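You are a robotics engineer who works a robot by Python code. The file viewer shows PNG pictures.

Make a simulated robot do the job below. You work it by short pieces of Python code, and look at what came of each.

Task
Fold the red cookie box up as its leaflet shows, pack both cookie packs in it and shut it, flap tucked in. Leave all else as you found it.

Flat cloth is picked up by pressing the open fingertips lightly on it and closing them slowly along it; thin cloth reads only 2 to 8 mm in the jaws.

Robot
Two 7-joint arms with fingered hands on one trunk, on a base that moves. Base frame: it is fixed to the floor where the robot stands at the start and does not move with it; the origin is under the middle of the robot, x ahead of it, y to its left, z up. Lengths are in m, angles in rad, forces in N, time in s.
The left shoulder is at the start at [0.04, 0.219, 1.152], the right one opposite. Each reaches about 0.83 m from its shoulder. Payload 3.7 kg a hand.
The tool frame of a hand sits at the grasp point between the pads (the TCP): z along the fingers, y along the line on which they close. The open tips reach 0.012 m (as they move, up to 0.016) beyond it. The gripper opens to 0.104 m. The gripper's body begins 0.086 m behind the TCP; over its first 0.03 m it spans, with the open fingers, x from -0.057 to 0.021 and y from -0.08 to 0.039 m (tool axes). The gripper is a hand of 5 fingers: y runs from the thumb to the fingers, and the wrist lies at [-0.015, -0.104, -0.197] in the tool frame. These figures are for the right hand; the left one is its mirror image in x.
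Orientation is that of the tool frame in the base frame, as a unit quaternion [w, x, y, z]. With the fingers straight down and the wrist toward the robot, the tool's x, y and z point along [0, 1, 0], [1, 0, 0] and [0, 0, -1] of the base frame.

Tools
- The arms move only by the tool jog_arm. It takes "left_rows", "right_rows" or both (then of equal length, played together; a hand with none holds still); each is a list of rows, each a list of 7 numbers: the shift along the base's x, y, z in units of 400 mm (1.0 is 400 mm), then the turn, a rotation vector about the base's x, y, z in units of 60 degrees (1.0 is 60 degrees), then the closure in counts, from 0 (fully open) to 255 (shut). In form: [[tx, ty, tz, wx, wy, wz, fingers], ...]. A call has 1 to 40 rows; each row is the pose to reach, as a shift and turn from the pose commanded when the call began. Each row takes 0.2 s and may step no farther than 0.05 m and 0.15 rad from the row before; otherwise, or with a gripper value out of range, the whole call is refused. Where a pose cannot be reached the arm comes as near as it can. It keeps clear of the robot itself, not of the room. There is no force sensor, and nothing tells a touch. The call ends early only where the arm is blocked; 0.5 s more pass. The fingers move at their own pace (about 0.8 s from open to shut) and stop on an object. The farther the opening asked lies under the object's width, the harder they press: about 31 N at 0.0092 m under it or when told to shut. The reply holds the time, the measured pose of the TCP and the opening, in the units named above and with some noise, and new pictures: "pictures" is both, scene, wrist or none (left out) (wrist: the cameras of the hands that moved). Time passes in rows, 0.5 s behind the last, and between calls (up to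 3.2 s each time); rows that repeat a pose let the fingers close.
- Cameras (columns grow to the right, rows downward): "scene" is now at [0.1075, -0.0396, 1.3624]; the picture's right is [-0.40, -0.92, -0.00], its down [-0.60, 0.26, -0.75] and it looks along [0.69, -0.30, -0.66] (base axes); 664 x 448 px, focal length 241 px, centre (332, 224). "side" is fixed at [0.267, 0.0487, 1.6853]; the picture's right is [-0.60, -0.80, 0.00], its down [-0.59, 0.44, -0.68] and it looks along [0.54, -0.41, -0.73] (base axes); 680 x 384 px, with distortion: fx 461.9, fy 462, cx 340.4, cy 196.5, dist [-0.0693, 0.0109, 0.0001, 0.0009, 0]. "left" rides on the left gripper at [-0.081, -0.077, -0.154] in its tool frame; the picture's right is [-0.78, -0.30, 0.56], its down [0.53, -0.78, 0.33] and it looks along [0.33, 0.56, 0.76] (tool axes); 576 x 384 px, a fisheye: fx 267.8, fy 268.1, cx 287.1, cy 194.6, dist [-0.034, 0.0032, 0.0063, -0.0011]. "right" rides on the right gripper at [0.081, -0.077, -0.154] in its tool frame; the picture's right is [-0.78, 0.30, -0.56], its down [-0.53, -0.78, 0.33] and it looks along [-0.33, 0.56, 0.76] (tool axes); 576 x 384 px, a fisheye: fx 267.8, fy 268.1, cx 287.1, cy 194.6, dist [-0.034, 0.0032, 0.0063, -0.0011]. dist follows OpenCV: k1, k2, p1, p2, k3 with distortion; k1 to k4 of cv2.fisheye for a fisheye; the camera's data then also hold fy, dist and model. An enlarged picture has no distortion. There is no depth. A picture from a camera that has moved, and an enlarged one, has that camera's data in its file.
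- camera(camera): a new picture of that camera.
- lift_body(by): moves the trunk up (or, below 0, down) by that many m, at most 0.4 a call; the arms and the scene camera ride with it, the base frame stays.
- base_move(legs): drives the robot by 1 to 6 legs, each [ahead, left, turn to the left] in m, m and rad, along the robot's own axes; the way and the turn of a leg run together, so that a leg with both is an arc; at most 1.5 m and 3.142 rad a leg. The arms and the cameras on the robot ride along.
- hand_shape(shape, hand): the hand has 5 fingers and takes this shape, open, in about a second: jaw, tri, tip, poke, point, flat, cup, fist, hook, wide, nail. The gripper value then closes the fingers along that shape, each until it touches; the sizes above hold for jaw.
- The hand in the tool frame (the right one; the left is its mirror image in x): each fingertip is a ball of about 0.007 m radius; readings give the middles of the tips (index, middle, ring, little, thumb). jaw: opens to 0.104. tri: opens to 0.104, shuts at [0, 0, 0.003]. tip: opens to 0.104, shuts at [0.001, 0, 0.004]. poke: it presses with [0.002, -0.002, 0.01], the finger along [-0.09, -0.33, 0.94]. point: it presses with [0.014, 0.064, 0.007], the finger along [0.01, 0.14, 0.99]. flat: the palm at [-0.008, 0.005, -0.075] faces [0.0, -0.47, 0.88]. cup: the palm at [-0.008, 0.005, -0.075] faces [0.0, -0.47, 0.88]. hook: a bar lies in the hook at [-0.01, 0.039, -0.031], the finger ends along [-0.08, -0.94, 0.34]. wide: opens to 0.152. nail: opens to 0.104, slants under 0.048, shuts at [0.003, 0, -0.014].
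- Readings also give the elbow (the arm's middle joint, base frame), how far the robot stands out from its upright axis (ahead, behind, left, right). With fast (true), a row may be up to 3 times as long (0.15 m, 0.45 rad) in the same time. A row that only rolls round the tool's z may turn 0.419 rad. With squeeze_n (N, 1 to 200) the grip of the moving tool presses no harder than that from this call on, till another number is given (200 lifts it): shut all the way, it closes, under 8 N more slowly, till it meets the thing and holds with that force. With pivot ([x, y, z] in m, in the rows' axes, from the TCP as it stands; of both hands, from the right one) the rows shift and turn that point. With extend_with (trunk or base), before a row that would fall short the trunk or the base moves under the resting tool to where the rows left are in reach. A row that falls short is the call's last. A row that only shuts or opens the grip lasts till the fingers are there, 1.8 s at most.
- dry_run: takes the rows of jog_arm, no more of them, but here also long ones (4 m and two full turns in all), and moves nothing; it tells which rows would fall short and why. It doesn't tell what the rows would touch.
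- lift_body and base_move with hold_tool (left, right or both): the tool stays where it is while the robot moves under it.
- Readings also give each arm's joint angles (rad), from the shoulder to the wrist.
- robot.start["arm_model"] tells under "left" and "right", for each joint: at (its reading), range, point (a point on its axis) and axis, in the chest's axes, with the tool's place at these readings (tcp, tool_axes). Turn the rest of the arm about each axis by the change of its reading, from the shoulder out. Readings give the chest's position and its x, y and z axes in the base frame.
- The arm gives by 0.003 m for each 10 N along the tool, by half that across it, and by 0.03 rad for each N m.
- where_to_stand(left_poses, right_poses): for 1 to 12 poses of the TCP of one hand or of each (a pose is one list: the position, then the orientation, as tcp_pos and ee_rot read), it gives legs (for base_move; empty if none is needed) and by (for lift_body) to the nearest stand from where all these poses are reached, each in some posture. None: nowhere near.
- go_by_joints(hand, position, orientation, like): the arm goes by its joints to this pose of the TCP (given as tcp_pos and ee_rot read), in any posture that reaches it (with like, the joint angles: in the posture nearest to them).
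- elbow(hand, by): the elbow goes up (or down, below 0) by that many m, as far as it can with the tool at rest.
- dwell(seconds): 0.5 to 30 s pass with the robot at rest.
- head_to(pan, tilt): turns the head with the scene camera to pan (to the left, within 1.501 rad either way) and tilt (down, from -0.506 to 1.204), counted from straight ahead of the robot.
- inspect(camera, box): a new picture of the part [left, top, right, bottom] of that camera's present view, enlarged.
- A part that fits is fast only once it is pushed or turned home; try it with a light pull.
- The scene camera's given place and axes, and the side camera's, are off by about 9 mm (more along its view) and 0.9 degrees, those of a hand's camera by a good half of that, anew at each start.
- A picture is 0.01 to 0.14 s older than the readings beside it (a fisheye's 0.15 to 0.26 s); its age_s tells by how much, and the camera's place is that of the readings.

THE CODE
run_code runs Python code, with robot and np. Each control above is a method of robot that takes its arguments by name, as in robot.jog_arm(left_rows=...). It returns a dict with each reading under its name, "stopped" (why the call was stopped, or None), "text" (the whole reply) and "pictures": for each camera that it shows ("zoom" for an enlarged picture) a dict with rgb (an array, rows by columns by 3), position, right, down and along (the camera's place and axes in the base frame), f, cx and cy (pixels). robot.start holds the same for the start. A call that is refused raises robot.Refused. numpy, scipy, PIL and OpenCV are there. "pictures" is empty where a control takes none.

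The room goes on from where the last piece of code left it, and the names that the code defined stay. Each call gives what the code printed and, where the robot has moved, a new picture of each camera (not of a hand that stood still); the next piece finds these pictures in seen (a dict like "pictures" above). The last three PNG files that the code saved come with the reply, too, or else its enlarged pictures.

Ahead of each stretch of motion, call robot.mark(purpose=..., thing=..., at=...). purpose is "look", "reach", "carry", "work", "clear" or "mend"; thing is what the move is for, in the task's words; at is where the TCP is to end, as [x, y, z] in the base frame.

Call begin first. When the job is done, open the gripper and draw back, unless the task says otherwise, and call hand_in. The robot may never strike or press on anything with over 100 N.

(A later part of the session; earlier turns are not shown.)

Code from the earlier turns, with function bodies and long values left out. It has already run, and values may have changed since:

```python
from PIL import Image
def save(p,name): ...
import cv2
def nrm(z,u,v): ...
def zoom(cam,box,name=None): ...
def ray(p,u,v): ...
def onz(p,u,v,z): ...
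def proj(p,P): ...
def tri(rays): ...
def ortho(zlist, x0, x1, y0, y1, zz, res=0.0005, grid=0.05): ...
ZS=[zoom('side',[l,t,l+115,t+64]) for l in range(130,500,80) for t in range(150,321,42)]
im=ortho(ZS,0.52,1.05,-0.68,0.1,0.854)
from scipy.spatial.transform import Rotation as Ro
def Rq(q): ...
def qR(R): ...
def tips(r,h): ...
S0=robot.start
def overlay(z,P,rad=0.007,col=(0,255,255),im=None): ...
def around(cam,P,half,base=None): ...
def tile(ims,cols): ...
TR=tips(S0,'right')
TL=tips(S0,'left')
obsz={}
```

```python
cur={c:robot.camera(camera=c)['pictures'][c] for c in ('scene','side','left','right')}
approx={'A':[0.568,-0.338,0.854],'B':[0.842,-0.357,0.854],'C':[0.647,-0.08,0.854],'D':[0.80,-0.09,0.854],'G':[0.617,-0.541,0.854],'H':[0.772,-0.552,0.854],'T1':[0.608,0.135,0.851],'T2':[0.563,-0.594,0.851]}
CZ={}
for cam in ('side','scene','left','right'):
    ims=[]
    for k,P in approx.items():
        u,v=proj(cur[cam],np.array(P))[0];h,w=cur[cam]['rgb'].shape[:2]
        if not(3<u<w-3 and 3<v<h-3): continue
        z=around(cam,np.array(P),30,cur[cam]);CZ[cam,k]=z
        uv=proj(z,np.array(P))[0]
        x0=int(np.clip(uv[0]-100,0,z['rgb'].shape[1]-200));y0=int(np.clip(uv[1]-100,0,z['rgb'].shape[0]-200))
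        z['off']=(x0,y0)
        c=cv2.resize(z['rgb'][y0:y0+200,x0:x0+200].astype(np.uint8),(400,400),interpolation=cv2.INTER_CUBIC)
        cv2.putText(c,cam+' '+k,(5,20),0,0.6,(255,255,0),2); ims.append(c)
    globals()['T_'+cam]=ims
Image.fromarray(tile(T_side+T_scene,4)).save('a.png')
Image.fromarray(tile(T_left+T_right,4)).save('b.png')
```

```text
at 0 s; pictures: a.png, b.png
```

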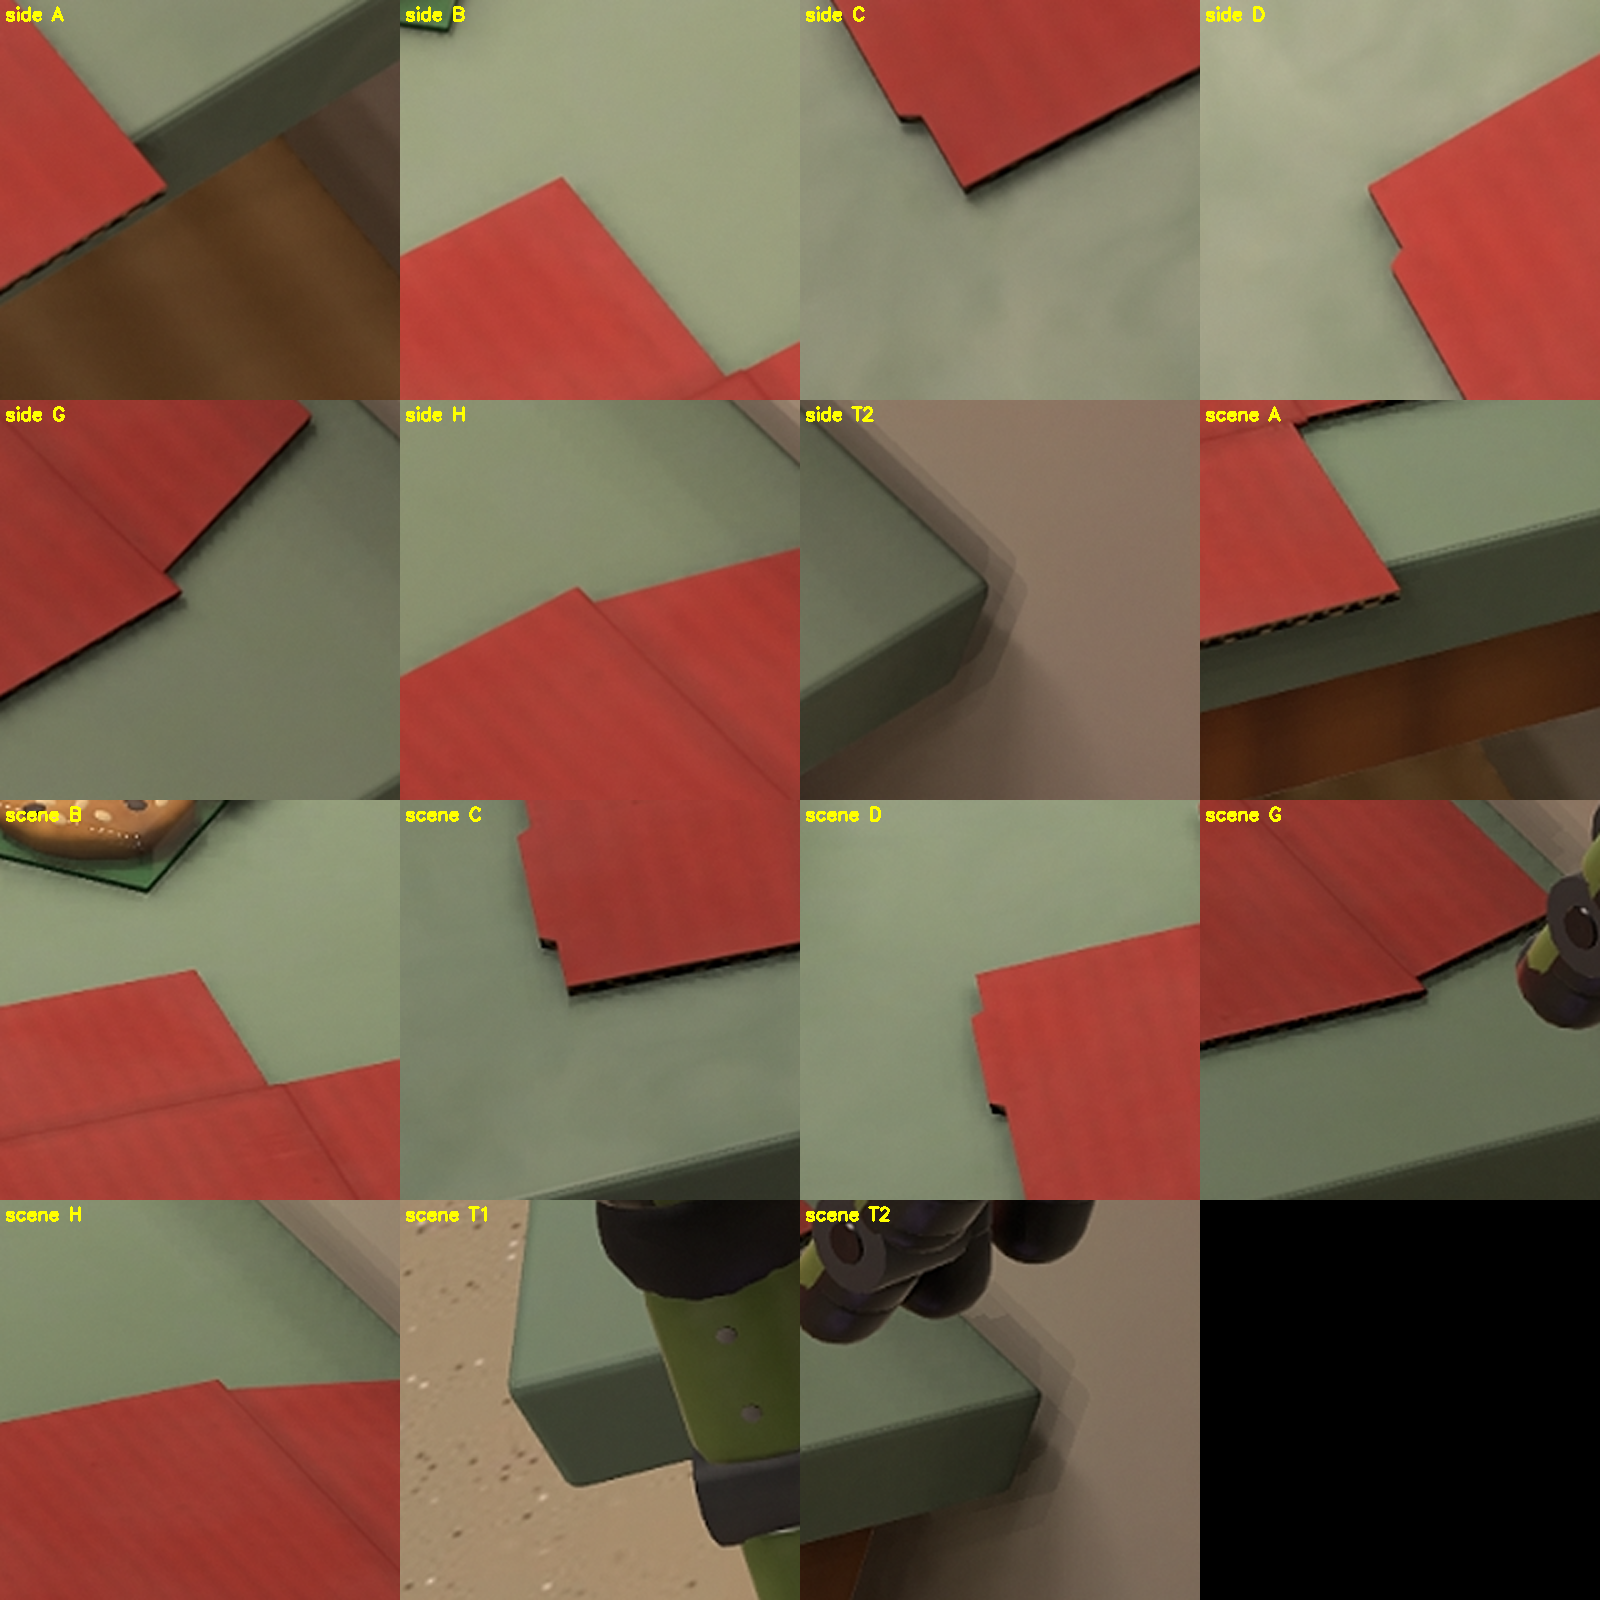

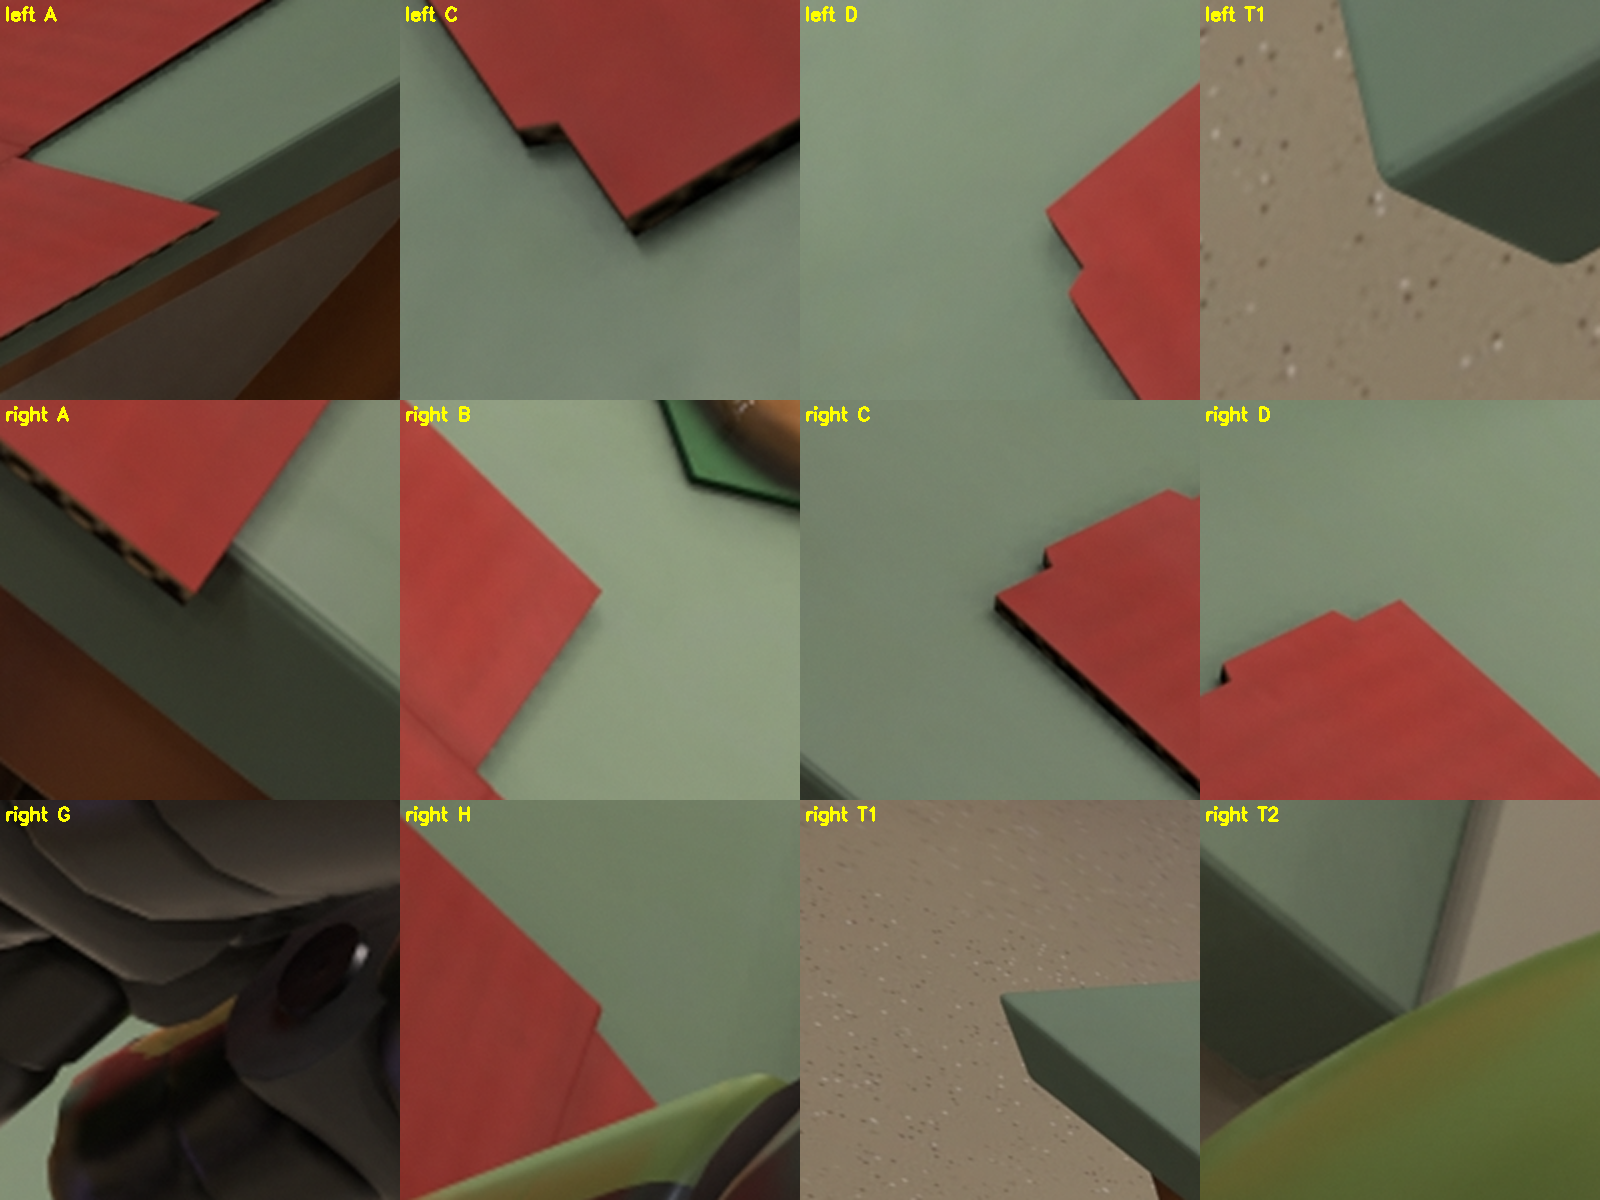

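```python
from scipy.optimize import least_squares
picks={('side','A'):(166,186),('side','B'):(563,177),('side','C'):(966,188),('side','D'):(1368,187),('side','G'):(181,591),('side','H'):(578,587),('side','T2'):(988,584),
('scene','A'):(1399,591),('scene','B'):(195,969),('scene','C'):(568,987),('scene','D'):(976,975),('scene','G'):(1427,988),('scene','H'):(218,1380),('scene','T1'):(508,1387),('scene','T2'):(1041,1390),
('left','A'):(221,212),('left','C'):(625,217),('left','D'):(1045,211),('left','T1'):(1378,178),
('right','A'):(194,593),('right','B'):(602,591),('right','C'):(996,595),('right','D'):(1400,600),('right','H'):(603,1006),('right','T1'):(999,995),('right','T2'):(1412,1014)}
OBS=[] # cam, pic, uv, point name or 3d, sigma(m)
for (cam,k),(u,v) in picks.items():
    z=CZ[cam,k]; OBS.append((cam,z,((u%400+0.5)/2-0.5+z['off'][0],(v%400+0.5)/2-0.5+z['off'][1]),k,0.0012 if k[0]=='T' else 0.0005))
for cam,k,uv,P in [('side','s1',(303,158),TR[0]),('side','s2',(302,183),TR[4]),('scene','c1',(343,218),TR[0]),('scene','c2',(355,223),TR[4]),('scene','c3',(306,234),TL[4]),
 ('right','r1',(310,279),TR[0]),('right','r1',(398,347),TR[1]),('right','r1',(505,397),TR[2]),('right','r2',(354,218),TR[4]),
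 ('left','l1',(322,279),TL[0]),('left','l1',(236,348),TL[1]),('left','l1',(130,394),TL[2]),('left','l2',(290,204),TL[4])]:
    OBS.append((cam,obsz[k],uv,P,0.0015))
CAMS=['side','scene','left','right']
CORR={c:np.zeros(6) for c in CAMS}
def fix(p,c):
    R=np.stack([p['right'],p['down'],p['along']],1); R=Ro.from_matrix(R).as_matrix()
    R2=R@Ro.from_rotvec(c[3:]).as_matrix()
    q=dict(p); q['position']=np.array(p['position'])+R@c[:3]; q['right'],q['down'],q['along']=R2.T; return q
names=['A','B','C','D','G','H','T1','T2']
def bundle(extra=None):
    def res(x):
        cs={c:x[6*i:6*i+6] for i,c in enumerate(CAMS)}; zt=x[24]
        P={n:np.array([x[25+2*i],x[26+2*i],zt+(0 if n[0]=='T' else 0.0025)]) for i,n in enumerate(names)}
        out=[]
        for cam,z,uv,pt,s in OBS:
            q=fix(z,cs[cam]); o,d=ray(q,*uv); X=P[pt] if isinstance(pt,str) else pt
            out+=list(np.cross(X-o,d)/s)
        for c in CAMS:
            k=1 if c in('side','scene') else 0.55
            out+=list(cs[c]/(k*np.array([.0045,.0045,.007,.009,.009,.009])))
        if extra: out.append((zt-extra)/0.0005)
        return np.array(out)
    x0=np.r_[np.zeros(24),0.851,np.concatenate([approx[n][:2] for n in names])]
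    s=least_squares(res,x0,x_scale=0.001)
    cov=np.linalg.inv(s.jac.T@s.jac)
    for i,c in enumerate(CAMS): CORR[c]=s.x[6*i:6*i+6]; print(c,CORR[c])
    print('zt',s.x[24],np.sqrt(cov[24,24]),'cost',s.cost)
    for i,n in enumerate(names): print(n,s.x[25+2*i:27+2*i],np.sqrt(np.diag(cov)[25+2*i:27+2*i]))
    print(np.round(np.linalg.norm(s.fun[:3*len(OBS)].reshape(-1,3),axis=1),1))
    return s.x
X=bundle()
```

```text
side [ 0.0036  0.0001 -0.0004 -0.0072  0.0065  0.0074]
scene [ 0.0008 -0.0006  0.0125 -0.0073  0.0018  0.0014]
left [-0.0025  0.0031 -0.0065  0.0013 -0.0053 -0.0038]
right [-0.003   0.0016 -0.0055 -0.0014 -0.0015  0.0071]
zt 0.8580939271229144 0.0025525158458639887 cost 15.697213991762354
A [ 0.5591 -0.3328] [0.002  0.0012]
B [ 0.8318 -0.3538] [0.0036 0.0015]
C [ 0.6399 -0.078 ] [0.0024 0.0008]
D [ 0.7909 -0.0895] [0.0033 0.001 ]
G [ 0.6033 -0.5346] [0.0024 0.0023]
H [ 0.757 -0.546] [0.0033 0.0025]
T1 [0.6061 0.1386] [0.0024 0.0019]
T2 [ 0.5499 -0.5878] [0.0023 0.0027]
[0.1 0.1 0.7 0.5 0.3 0.3 0.3 0.2 0.2 0.4 0.3 0.4 0.4 0.2 0.3 0.3 0.8 0.9 0.5 0.1 0.3 0.3 0.2 0.1 0.8 0.6 1.4 0.3 0.6 0.4 1.  0.2 0.2 0.2 1.  0.2 0.5 1.1 0.2]
at 0 s; pictures: none, as the robot has not moved
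```

```python
ZT=X[24]
def F(z,cam): return fix(z,CORR[cam])
PB={n:X[25+2*i:27+2*i] for i,n in enumerate(names)}
va=(PB['B']-PB['A']+PB['D']-PB['C']+PB['H']-PB['G']); th0=np.arctan2(va[1],va[0]); print('blank yaw',np.degrees(th0))
e=PB['T1']-PB['T2']; tht=np.arctan2(e[1],e[0])-np.pi/2; print('table yaw',np.degrees(tht),np.linalg.norm(e))
def ortho2(zlist,org,th,a0,a1,b0,b1,zz,res=0.0004,grid=0.02):
    xs=np.arange(a1,a0,-res); ys=np.arange(b1,b0,-res)
    A,B=np.meshgrid(xs,ys,indexing='ij'); c,s=np.cos(th),np.sin(th)
    P=np.stack([org[0]+c*A.ravel()-s*B.ravel(),org[1]+s*A.ravel()+c*B.ravel(),np.full(A.size,zz)],1)
    acc=np.zeros(A.shape+(3,));wt=np.zeros(A.shape+(1,))
    for z in zlist:
        uv=proj(z,P).astype(np.float32)
        mx=uv[:,0].reshape(A.shape);my=uv[:,1].reshape(A.shape)
        h,w=z['rgb'].shape[:2]
        m=((mx>2)&(mx<w-3)&(my>2)&(my<h-3))[...,None]*z['f']**2
        acc+=cv2.remap(z['rgb'].astype(np.float32),mx,my,cv2.INTER_CUBIC)*m;wt+=m
    im=np.clip(acc/np.maximum(wt,1e-6),0,255).astype(np.uint8).copy()
    for gx in np.arange(np.ceil(a0/grid)*grid,a1,grid):
        r=int(round((a1-gx)/res)); cv2.line(im,(0,r),(12,r),(255,255,0),1); cv2.putText(im,'%d'%round(gx*1000),(14,r+4),0,0.4,(255,255,0),1)
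    for gy in np.arange(np.ceil(b0/grid)*grid,b1,grid):
        cc=int(round((b1-gy)/res)); cv2.line(im,(cc,0),(cc,12),(255,255,0),1); cv2.putText(im,'%d'%round(gy*1000),(cc-12,25),0,0.4,(255,255,0),1)
    return im
mid=(PB['A']+PB['B'])/2; org0=mid+0.072*np.array([-np.sin(th0),np.cos(th0)]); print(org0)
im=ortho2([F(z,'side') for z in ZS],org0,th0,-0.16,0.16,-0.34,0.22,ZT+0.0025,res=0.0004)
Image.fromarray(im).save('a.png')
im=ortho2([F(z,'side') for z in ZS],org0,th0,-0.15,0.0,0.04,0.21,ZT+0.0025,res=0.000125,grid=0.01)
Image.fromarray(im).save('b.png')
```

```text
blank yaw -4.355489878653723
table yaw -4.4261778117523765 0.7285971838578155
[ 0.7009 -0.2715]
at 0 s; pictures: a.png, b.png
```

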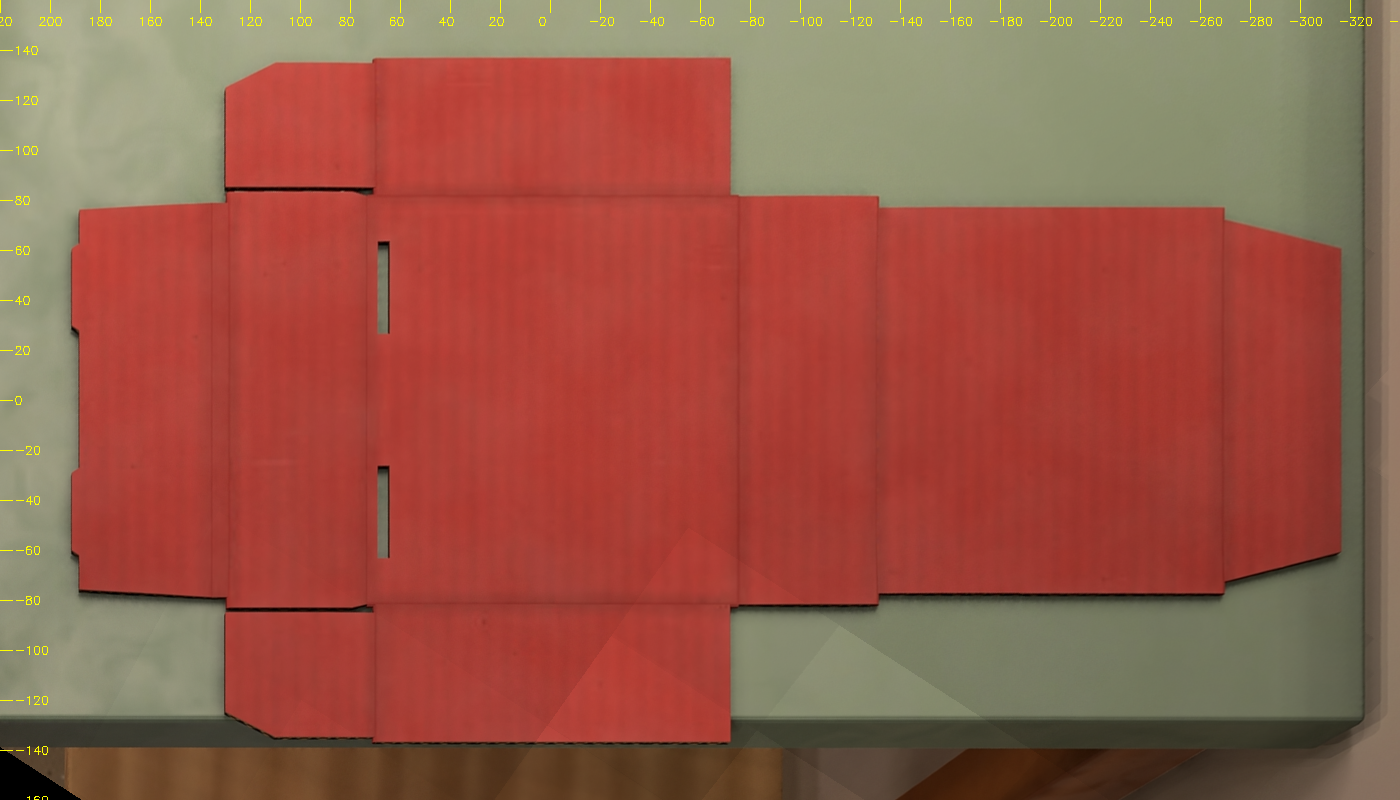

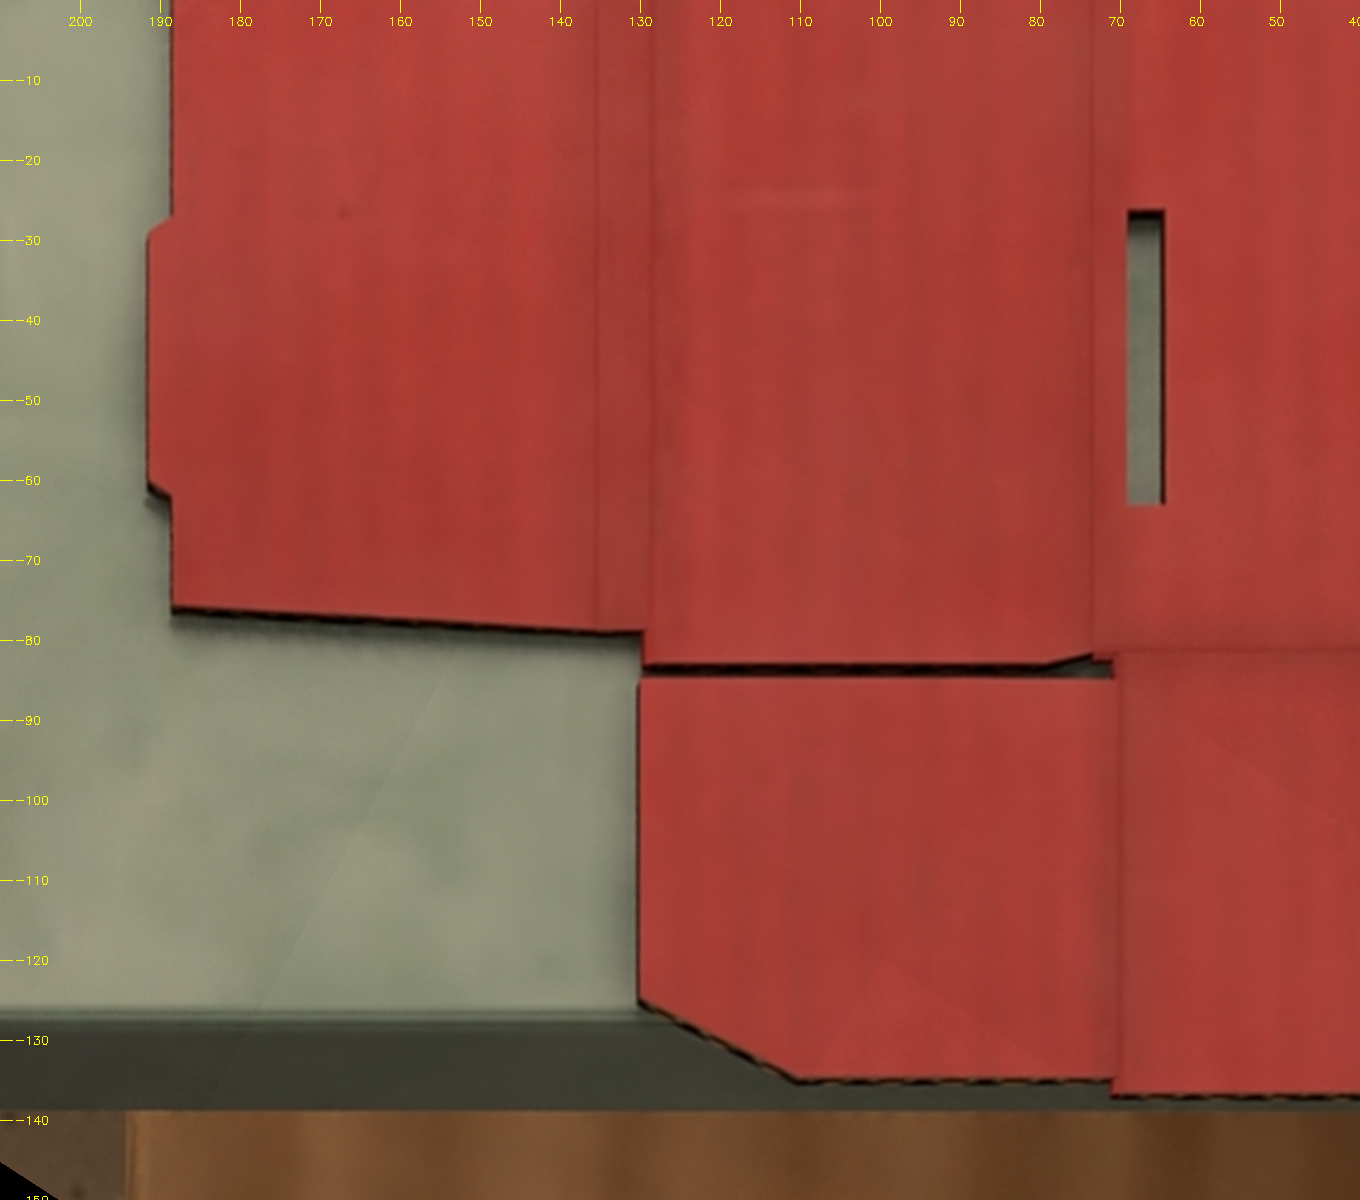

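```python
AM=S0['arm_model']
def fk(h,q):
    m=AM[h]; R=np.eye(3); t=np.zeros(3); pts=[]
    for i in range(7):
        p=np.array(m['point'][i]);ax=np.array(m['axis'][i]);ax=ax/np.linalg.norm(ax)
        pts.append(R@p+t)
        Ri=Ro.from_rotvec(ax*(q[i]-m['at'][i])).as_matrix()
        t=t+R@(p-Ri@p); R=R@Ri
    return R@np.array(m['tcp'])+t, R@np.array(m['tool_axes']).T, np.array(pts)
def Rz(a): return Ro.from_rotvec([0,0,a]).as_matrix()
R0=np.array([[0,1,0],[1,0,0],[0,0,-1.]]).T
def HR(head,pitch=0,roll=0):
    # degrees; heading of tool y in the world, pitch: fingers lean toward the heading, roll: fingers lean to the left of the heading
    return Rz(np.radians(head))@Ro.from_rotvec([np.radians(roll),0,0]).as_matrix()@Ro.from_rotvec([0,-np.radians(pitch),0]).as_matrix()@R0
def ik(h,p,R,base,q0,zc=1.151,w=0.02):
    Rb=Rz(base[2]); pc=Rb.T@(np.array(p)-np.array([base[0],base[1],zc])); Rc=Rb.T@R
    rg=np.array(AM[h]['range']); q0=np.clip(q0,rg[:,0]+0.03,rg[:,1]-0.03)
    def f(q):
        a,B,_=fk(h,q); return np.r_[(a-pc)*10,Ro.from_matrix(B@Rc.T).as_rotvec()*2,w*(q-q0)]
    s=least_squares(f,q0,bounds=(rg[:,0]+0.02,rg[:,1]-0.02))
    a,B,pts=fk(h,s.x)
    return s.x,np.linalg.norm(a-pc),Rb@pts[3]+np.array([base[0],base[1],zc])
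for h in('left','right'):
    a,B,pts=fk(h,S0[h+'_joint angles']); print(h,a,np.linalg.norm(pts[3]-pts[1]),np.linalg.norm(pts[5]-pts[3]))
side=F(cur['side'],'side'); scn=F(cur['scene'],'scene')
print('switch',tri([ray(side,573,121),ray(scn,497,84)]))
print('leaflet foot',onz(side,132,233,ZT),onz(side,208,201,ZT),'top',tri([ray(side,111,36),ray(scn,233,80)]))
print('cloth',onz(side,200,177,ZT),onz(side,271,182,ZT))
im=ortho2([F(z,'side') for z in ZS],np.zeros(2),0,0.84,1.06,-0.5,0.1,ZT+0.001,res=0.0004)
Image.fromarray(im).save('a.png')
zoom('scene',[210,175,245,208],'b.png');zoom('scene',[308,158,343,185],'c.png');
```

```text
left [ 0.484   0.0578 -0.1594] 0.31784571783093396 0.2934486453125422
right [ 0.3457 -0.3642 -0.0906] 0.3177878844086722 0.2934066456475714
switch (array([ 0.4939, -0.583 ,  1.2422]), [0.0006, 0.0006])
leaflet foot [1.0649 0.0386 0.8581] [ 1.0476 -0.147   0.8581] top (array([ 1.4719, -0.1393,  1.1157]), [0.0008, 0.0008])
cloth [ 1.1348 -0.1674  0.8581] [ 1.0095 -0.3023  0.8581]
at 0 s; pictures: a.png, b.png, c.png
```

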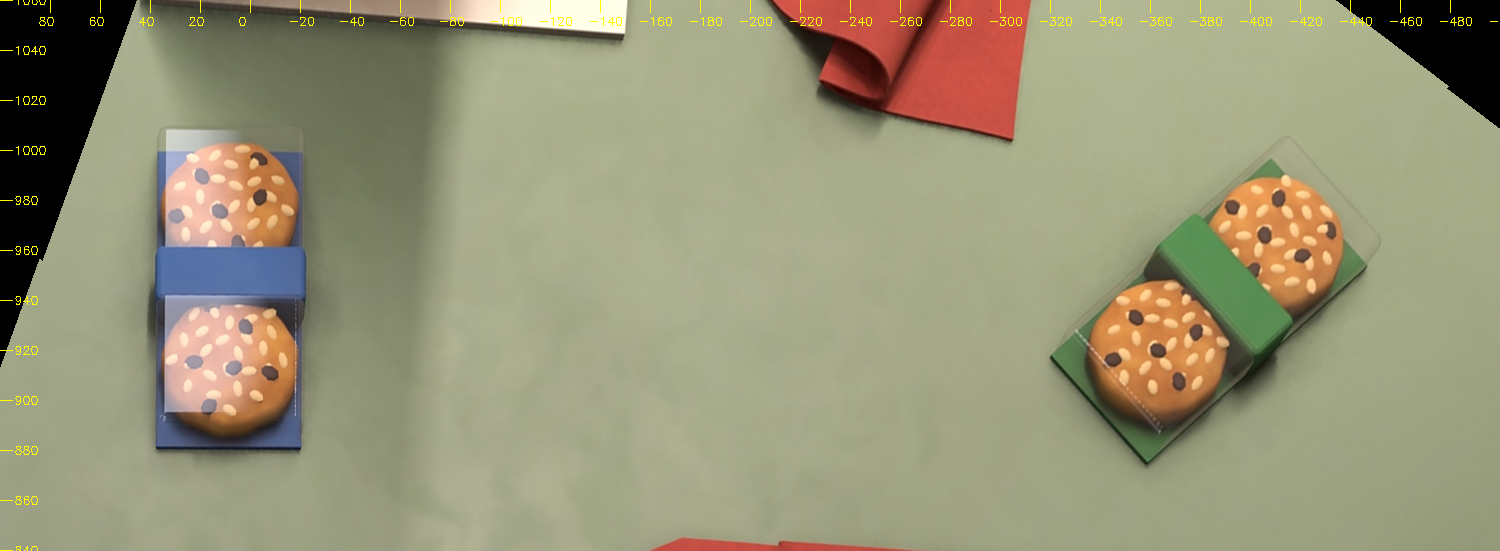

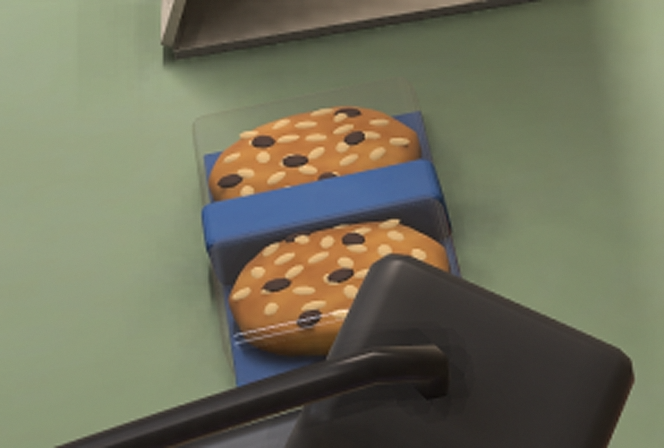

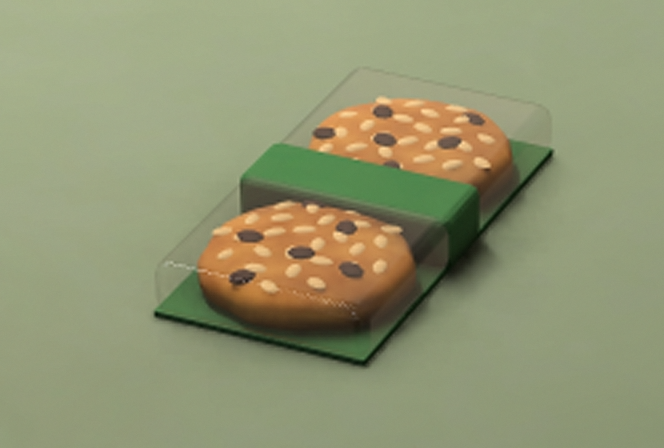

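```python
TH=np.radians(-4.4); T1=PB['T1'].copy()
def frame(org,th): return {'o':np.array(org[:2],float),'th':th}
def W(fr,a,b,z=0):  # mm in the box frame -> world
    return np.r_[fr['o']+Rz(fr['th'])[:2,:2]@np.array([a,b])/1000,ZT+z/1000]
def B(fr,P):
    P=np.asarray(P); return np.concatenate([(P[...,:2]-fr['o'])@Rz(fr['th'])[:2,:2],P[...,2:]-ZT],-1)*1000
def HB(fr,head,pitch=0,roll=0): return HR(head+np.degrees(fr['th']),pitch,roll)
F0=frame(org0,TH); FT=frame(T1,TH)
F1=frame(W(FT,62,-50),TH); print(F1)
def at(tipW,R,tipT): return np.array(tipW)-R@np.array(tipT)
iL=np.array([-0.006,0.059,0.003])
poses={'right':[(W(F0,-15,-70,12),HB(F0,45)),(W(F1,-15,-70,12),HB(F1,45))],'left':[]}
for tip,R,tt in [((-125,10,-12),HB(F1,-15,45),iL),((-55,10,45),HB(F1,-15,45),iL),((125,60,-12),HB(F1,0),[-0.006,0.03,-0.012]),((55,60,45),HB(F1,0),[-0.006,0.03,-0.012]),
  ((95,115,25),HB(F1,-80),iL),((-95,115,25),HB(F1,-80),iL),((0,175,-12),HB(F1,-90,45),iL),((0,75,110),HB(F1,-90,45),iL),((0,57,25),HB(F1,-90,0),[0,0.012,0.004])]:
    poses['left'].append((at(W(F1,*tip),R,tt),R))
for base in [(0.1,0.05,0),(0.15,0.08,0),(0.2,0.1,0),(0.2,0.2,-0.35)]:
    print('base',base)
    for h in poses:
        q=np.array(S0[h+'_joint angles'])
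        for p,R in poses[h]:
            q,e,el=ik(h,p,R,base,q); print(' ',h[0],np.round(q,2),'%.3f'%e,np.round(el,2))
```

```text
{'o': array([0.6641, 0.084 ]), 'th': np.float64(-0.07679448708775051)}
base (0.1, 0.05, 0)
  r [ 0.99  0.91 -0.8   1.1   1.56 -1.16 -0.75] 0.000 [ 0.32 -0.41  1.05]
  r [ 0.95  0.4  -0.94  1.59  0.86 -1.25  0.21] 0.000 [ 0.39 -0.28  0.99]
  l [ 0.67  0.81 -1.73  2.13 -0.96 -1.17  1.8 ] 0.000 [0.28 0.49 0.97]
  l [ 0.87  0.8  -1.63  2.13 -0.67 -1.07  1.71] 0.000 [0.32 0.48 1.  ]
  l [ 1.16  0.28 -1.19  1.07  0.69 -1.08  0.73] 0.000 [0.43 0.34 1.03]
  l [ 1.16  0.47 -1.16  1.53  0.69 -1.34  0.89] 0.000 [0.41 0.4  1.04]
  l [ 1.41  0.17 -0.62  0.14  1.28 -1.45 -1.61] 0.014 [0.45 0.31 1.12]
  l [ 1.37  0.22 -0.63  0.05  1.33 -1.87 -1.67] 0.070 [0.45 0.33 1.11]
  l [ 1.06  0.39 -0.21  0.13  1.64 -1.76 -2.05] 0.035 [0.41 0.39 1.02]
  l [ 1.17  0.26 -0.2   0.27  1.68 -1.83 -1.74] 0.000 [0.43 0.35 1.05]
  l [ 1.05  0.22 -0.52  0.98  1.22 -1.69 -1.21] 0.000 [0.42 0.33 1.01]
base (0.15, 0.08, 0)
  r [ 0.83  1.08 -0.71  1.27  1.63 -1.14 -0.75] 0.000 [ 0.32 -0.41  1.05]
  r [ 0.82  0.52 -0.86  1.84  0.83 -1.32  0.25] 0.000 [ 0.4  -0.28  0.97]
  l [ 0.69  0.69 -1.9   2.19 -1.   -1.39  1.75] 0.000 [0.35 0.49 0.95]
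  l [ 0.88  0.7  -1.78  2.23 -0.72 -1.29  1.68] 0.000 [0.38 0.49 0.99]
  l [ 1.15  0.34 -1.28  1.33  0.64 -1.19  0.94] 0.000 [0.47 0.39 1.03]
  l [ 1.17  0.48 -1.25  1.73  0.67 -1.43  1.08] 0.000 [0.46 0.43 1.04]
  l [ 1.22  0.31 -0.74  0.66  1.42 -1.52 -1.3 ] 0.000 [0.48 0.39 1.06]
  l [ 0.72  0.82 -0.63  1.82  1.54 -1.46 -0.77] 0.000 [0.35 0.52 0.99]
  l [ 1.02  0.37 -0.37  0.14  1.81 -1.84 -2.06] 0.011 [0.45 0.41 1.01]
  l [ 0.82  0.38 -0.31  0.99  1.93 -1.64 -1.41] 0.000 [0.42 0.41 0.96]
  l [ 0.97  0.33 -0.68  1.3   1.35 -1.6  -0.98] 0.000 [0.45 0.39 0.99]
base (0.2, 0.1, 0)
  r [ 0.62  1.24 -0.6   1.43  1.74 -1.08 -0.77] 0.000 [ 0.32 -0.41  1.07]
  r [ 0.69  0.61 -0.78  2.06  0.8  -1.39  0.3 ] 0.000 [ 0.42 -0.29  0.95]
  l [ 0.69  0.57 -2.08  2.22 -1.05 -1.61  1.72] 0.000 [0.41 0.48 0.93]
  l [ 0.89  0.6  -1.93  2.3  -0.78 -1.51  1.66] 0.000 [0.45 0.48 0.97]
  l [ 1.13  0.38 -1.34  1.54  0.59 -1.29  1.1 ] 0.000 [0.51 0.42 1.03]
  l [ 1.17  0.48 -1.3   1.9   0.64 -1.54  1.22] 0.000 [0.51 0.45 1.04]
  l [ 1.07  0.46 -0.77  1.11  1.47 -1.49 -1.04] 0.000 [0.5  0.45 1.02]
  l [ 0.67  0.91 -0.68  2.04  1.54 -1.36 -0.63] 0.000 [0.38 0.56 1.  ]
  l [ 0.71  0.48 -0.36  0.7   1.99 -1.76 -1.81] 0.000 [0.44 0.46 0.95]
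  l [ 0.65  0.47 -0.35  1.33  2.   -1.5  -1.3 ] 0.000 [0.43 0.46 0.93]
  l [ 0.89  0.38 -0.73  1.56  1.36 -1.57 -0.8 ] 0.000 [0.48 0.43 0.97]
base (0.2, 0.2, -0.35)
  r [ 1.29  0.5  -0.8   0.35  1.52 -1.38 -1.36] 0.000 [ 0.38 -0.24  1.09]
  r [ 0.82  0.4  -0.82  1.74  0.99 -1.35 -0.12] 0.000 [ 0.34 -0.2   0.96]
  l [ 0.61  0.36 -1.98  2.12 -0.99 -1.99  1.66] 0.000 [0.5  0.43 0.9 ]
  l [ 0.77  0.47 -1.83  2.25 -0.8  -1.89  1.59] 0.000 [0.54 0.44 0.94]
  l [ 0.95  0.52 -1.12  1.7   0.44 -1.53  1.24] 0.000 [0.58 0.45 0.99]
  l [ 0.98  0.54 -1.09  2.    0.49 -1.81  1.35] 0.000 [0.59 0.45 1.  ]
  l [ 0.77  0.74 -0.51  1.54  1.38 -1.45 -0.7 ] 0.000 [0.55 0.53 0.99]
  l [ 0.26  1.   -0.3   2.32  1.33 -1.32 -0.28] 0.000 [0.46 0.62 0.99]
  l [ 0.15  0.54  0.16  1.32  1.93 -1.56 -1.56] 0.000 [0.43 0.53 0.89]
  l [ 0.27  0.49  0.06  1.72  1.82 -1.37 -1.09] 0.000 [0.45 0.5  0.89]
  l [ 0.64  0.43 -0.41  1.8   1.13 -1.66 -0.57] 0.000 [0.53 0.45 0.93]
at 0 s; pictures: none, as the robot has not moved
```

```python
from scipy.interpolate import PchipInterpolator, CubicSpline
CMD={}; LAST={}
def sync(r,hands=('left','right')):
    for h in hands:
        c=CMD[h][2] if h in CMD else 0
        CMD[h]=(np.array(r[h+'_tcp_pos'],float),Rq(r[h+'_ee_rot']),c)
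def cl(mm): return float(np.clip(255*(1-mm/104.),0,255))
def path(h,way,start=None,ease=True):
    """way: list of (pos,R,closure,nrows); smooth curve through them"""
    p0,Rs,c0=start or CMD[h]
    t=[0];V=[np.r_[p0,0,0,0,c0]]
    for p,R,c,n in way:
        t.append(t[-1]+n);V.append(np.r_[p,Ro.from_matrix(R@Rs.T).as_rotvec(),c])
    t=np.array(t,float);V=np.array(V)
    if ease: f=PchipInterpolator(np.r_[-1,t,t[-1]+1],np.vstack([V[0],V,V[-1]]))
    else: f=lambda s:np.array([np.interp(s,t,V[:,i]) for i in range(7)])
    out=[]
    for s in range(1,int(t[-1])+1):
        v=f(s); out.append((v[:3],Ro.from_rotvec(v[3:6]).as_matrix()@Rs,float(np.clip(v[6],0,255))))
    return out
def rows(h,ps):
    p0,Rs,_=CMD[h]
    return [[float(x) for x in np.r_[(p-p0)/0.4,Ro.from_matrix(R@Rs.T).as_rotvec()/np.radians(60),round(c)]] for p,R,c in ps]
def steps(h,ps):
    q=[CMD[h]]+list(ps)
    return max(np.linalg.norm(q[i+1][0]-q[i][0]) for i in range(len(ps))),max(Ro.from_matrix(q[i+1][1]@q[i][1].T).magnitude() for i in range(len(ps)))
def pad(L,Rr):
    d={k:list(v) for k,v in (('left',L),('right',Rr)) if v}
    n=max(len(v) for v in d.values())
    for k in d: d[k]+= [d[k][-1]]*(n-len(d[k]))
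    return d,n
def dry(L=None,Rr=None):
    d,n=pad(L,Rr)
    for h in d: print(h,'rows',n,'max step',np.round(steps(h,d[h]),3))
    idx=np.unique(np.round(np.linspace(0,n-1,min(n,40))).astype(int))
    r=robot.dry_run(**{h+'_rows':rows(h,[d[h][i] for i in idx]) for h in d}); print(r['text'][:900]); return r
def report(r,hands,fr=None):
    for h in hands:
        p,R,c=CMD[h]; m=np.array(r[h+'_tcp_pos'])
        print(h,'tcp',m,'err mm',np.round((m-p)*1000,1),'rot err deg',np.round(np.degrees(Ro.from_matrix(Rq(r[h+'_ee_rot'])@R.T).as_rotvec()),1),'w',r[h+'_width'],'q',np.round(r[h+'_joint angles'],2),'elb',np.round(r[h+'_elbow'],2))
        if fr is not None: print('  tips(box mm)',np.round(B(fr,tips(r,h)),1).tolist())
def go(L=None,Rr=None,fr=None,**kw):
    d,n=pad(L,Rr)
    for h in d:
        s=steps(h,d[h]); assert s[0]<=0.0499 and s[1]<=0.1495,(h,s)
    for i in range(0,n,40):
        r=robot.jog_arm(**{h+'_rows':rows(h,d[h][i:i+40]) for h in d},**kw)
        for h in d: CMD[h]=d[h][i:i+40][-1]
        LAST['r']=r
        if r['stopped']: print('STOPPED',r['stopped']); break
    extra=[l for l in r['text'].split('\n') if not l.startswith(('left_','right_','chest','head','stands','robot x','trunk','clock'))]
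    print(extra); report(r,list(d),fr); return r
robot.mark(purpose='reach',thing='red cookie box',at=[0.68,-0.34,0.87])
r=robot.base_move(legs=[[0.19,0.12,0.0]]); print(r['text']); sync(r); LAST['r']=r
```

```text
clock: 2.3
left_tcp_pos: [0.6766, 0.1787, 0.9896]
left_ee_rot: [-0.002, 0.706, 0.708, -0.001]
left_width: 0.1034
left_shape: jaw
left_fingertips: [[-0.0063, 0.0582, 0.0034], [0.0111, 0.0588, 0.0043], [0.0284, 0.0595, -0.0003], [0.0432, 0.0567, -0.0191], [-0.0004, -0.0597, 0.0013]]
left_joint angles: [1.14, 0.354, -0.941, 1.962, 0.644, -1.923, 1.093]
left_elbow: [0.5112, 0.4383, 1.0376]
right_tcp_pos: [0.5409, -0.2436, 1.0589]
right_ee_rot: [-0.002, 0.706, 0.708, 0.0]
right_width: 0.1037
right_shape: jaw
right_fingertips: [[0.0058, 0.058, 0.0029], [-0.011, 0.0588, 0.0043], [-0.0281, 0.059, -0.0001], [-0.0427, 0.0573, -0.0195], [0.0003, -0.0593, 0.0019]]
right_joint angles: [0.473, 2.206, -0.393, 2.325, 1.735, -0.74, 0.607]
right_elbow: [0.165, -0.3585, 1.3218]
trunk travel left (down, up): [-0.389, 0.083]
robot x, y, heading: [0.191, 0.123, 0.005]
stands out: [0.562, 0.351, 0.384, 0.557]
chest position: [0.1929, 0.1207, 1.1518]
chest axes: [[1.0, 0.0032, -0.0013], [-0.0032, 1.0, 0.0011], [0.0013, -0.0011, 1.0]]
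head pan, tilt: [-0.414, 0.716]
at 2 s; pictures: scene, right, left, side
```

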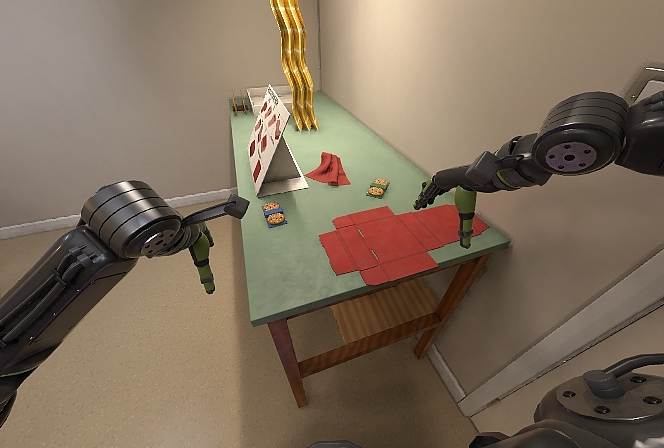

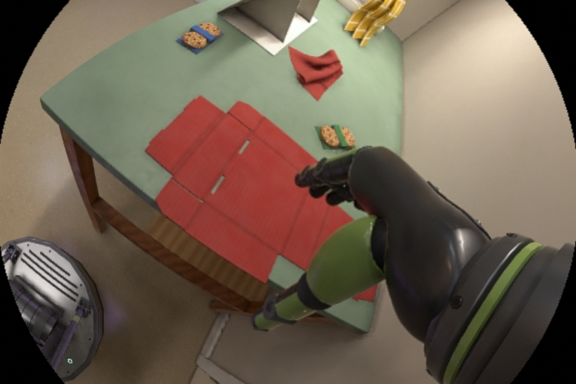

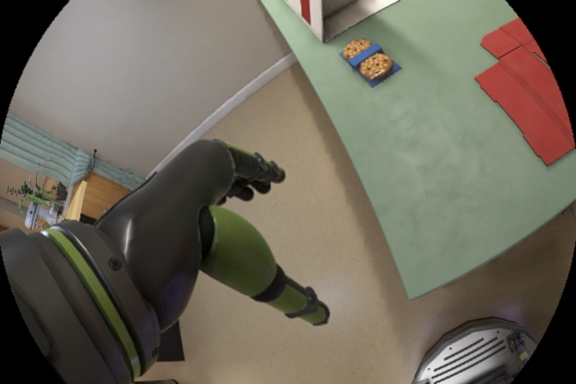

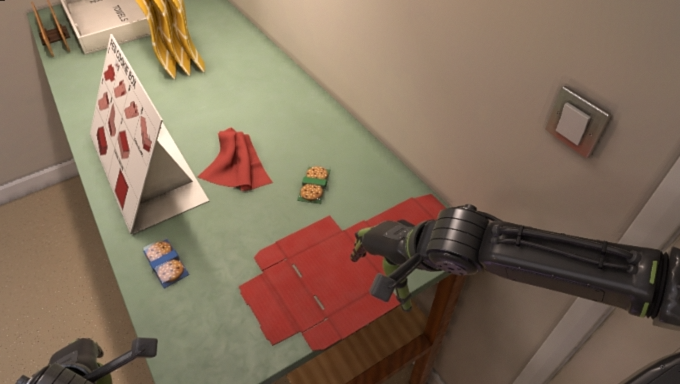

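```python
def crops(items,half=30,name='a.png',cols=4,size=200):
    # items: (cam,label,P)
    curp={}; out={}; ims=[]
    for cam,k,P in items:
        if cam not in curp: curp[cam]=robot.camera(camera=cam)['pictures'][cam]
        u,v=proj(F(curp[cam],cam),np.array(P))[0];h,w=curp[cam]['rgb'].shape[:2]
        if not(3<u<w-3 and 3<v<h-3): continue
        z=zoom(cam,[max(0,u-half),max(0,v-half),min(w,u+half),min(h,v+half)])
        uv=proj(F(z,cam),np.array(P))[0]
        x0=int(np.clip(uv[0]-size/2,0,z['rgb'].shape[1]-size));y0=int(np.clip(uv[1]-size/2,0,z['rgb'].shape[0]-size))
        z['off']=(x0,y0);z['sc']=400/size;out[cam,k]=z
        c=cv2.resize(z['rgb'][y0:y0+size,x0:x0+size].astype(np.uint8),(400,400),interpolation=cv2.INTER_CUBIC)
        cv2.putText(c,cam+' '+k,(5,20),0,0.6,(255,255,0),2); ims.append(c)
    Image.fromarray(tile(ims,cols)).save(name); return out
def uvof(z,u,v): return ((u%400+0.5)/z['sc']-0.5+z['off'][0],(v%400+0.5)/z['sc']-0.5+z['off'][1])
P3={n:np.r_[PB[n],ZT+(0 if n[0]=='T' else 0.002)] for n in names}
TR=tips(r,'right');TL=tips(r,'left')
CZ2=crops([('scene',k,P3[k]) for k in ('A','B','C','D','T1','T2')]+[('left',k,P3[k]) for k in ('C','D','T1')]+[('right',k,P3[k]) for k in ('A','C','D','T1','T2')]+[('side','Rth',TR[4]),('side','Rix',TR[0])])
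```

```text
at 2 s; pictures: a.png
```

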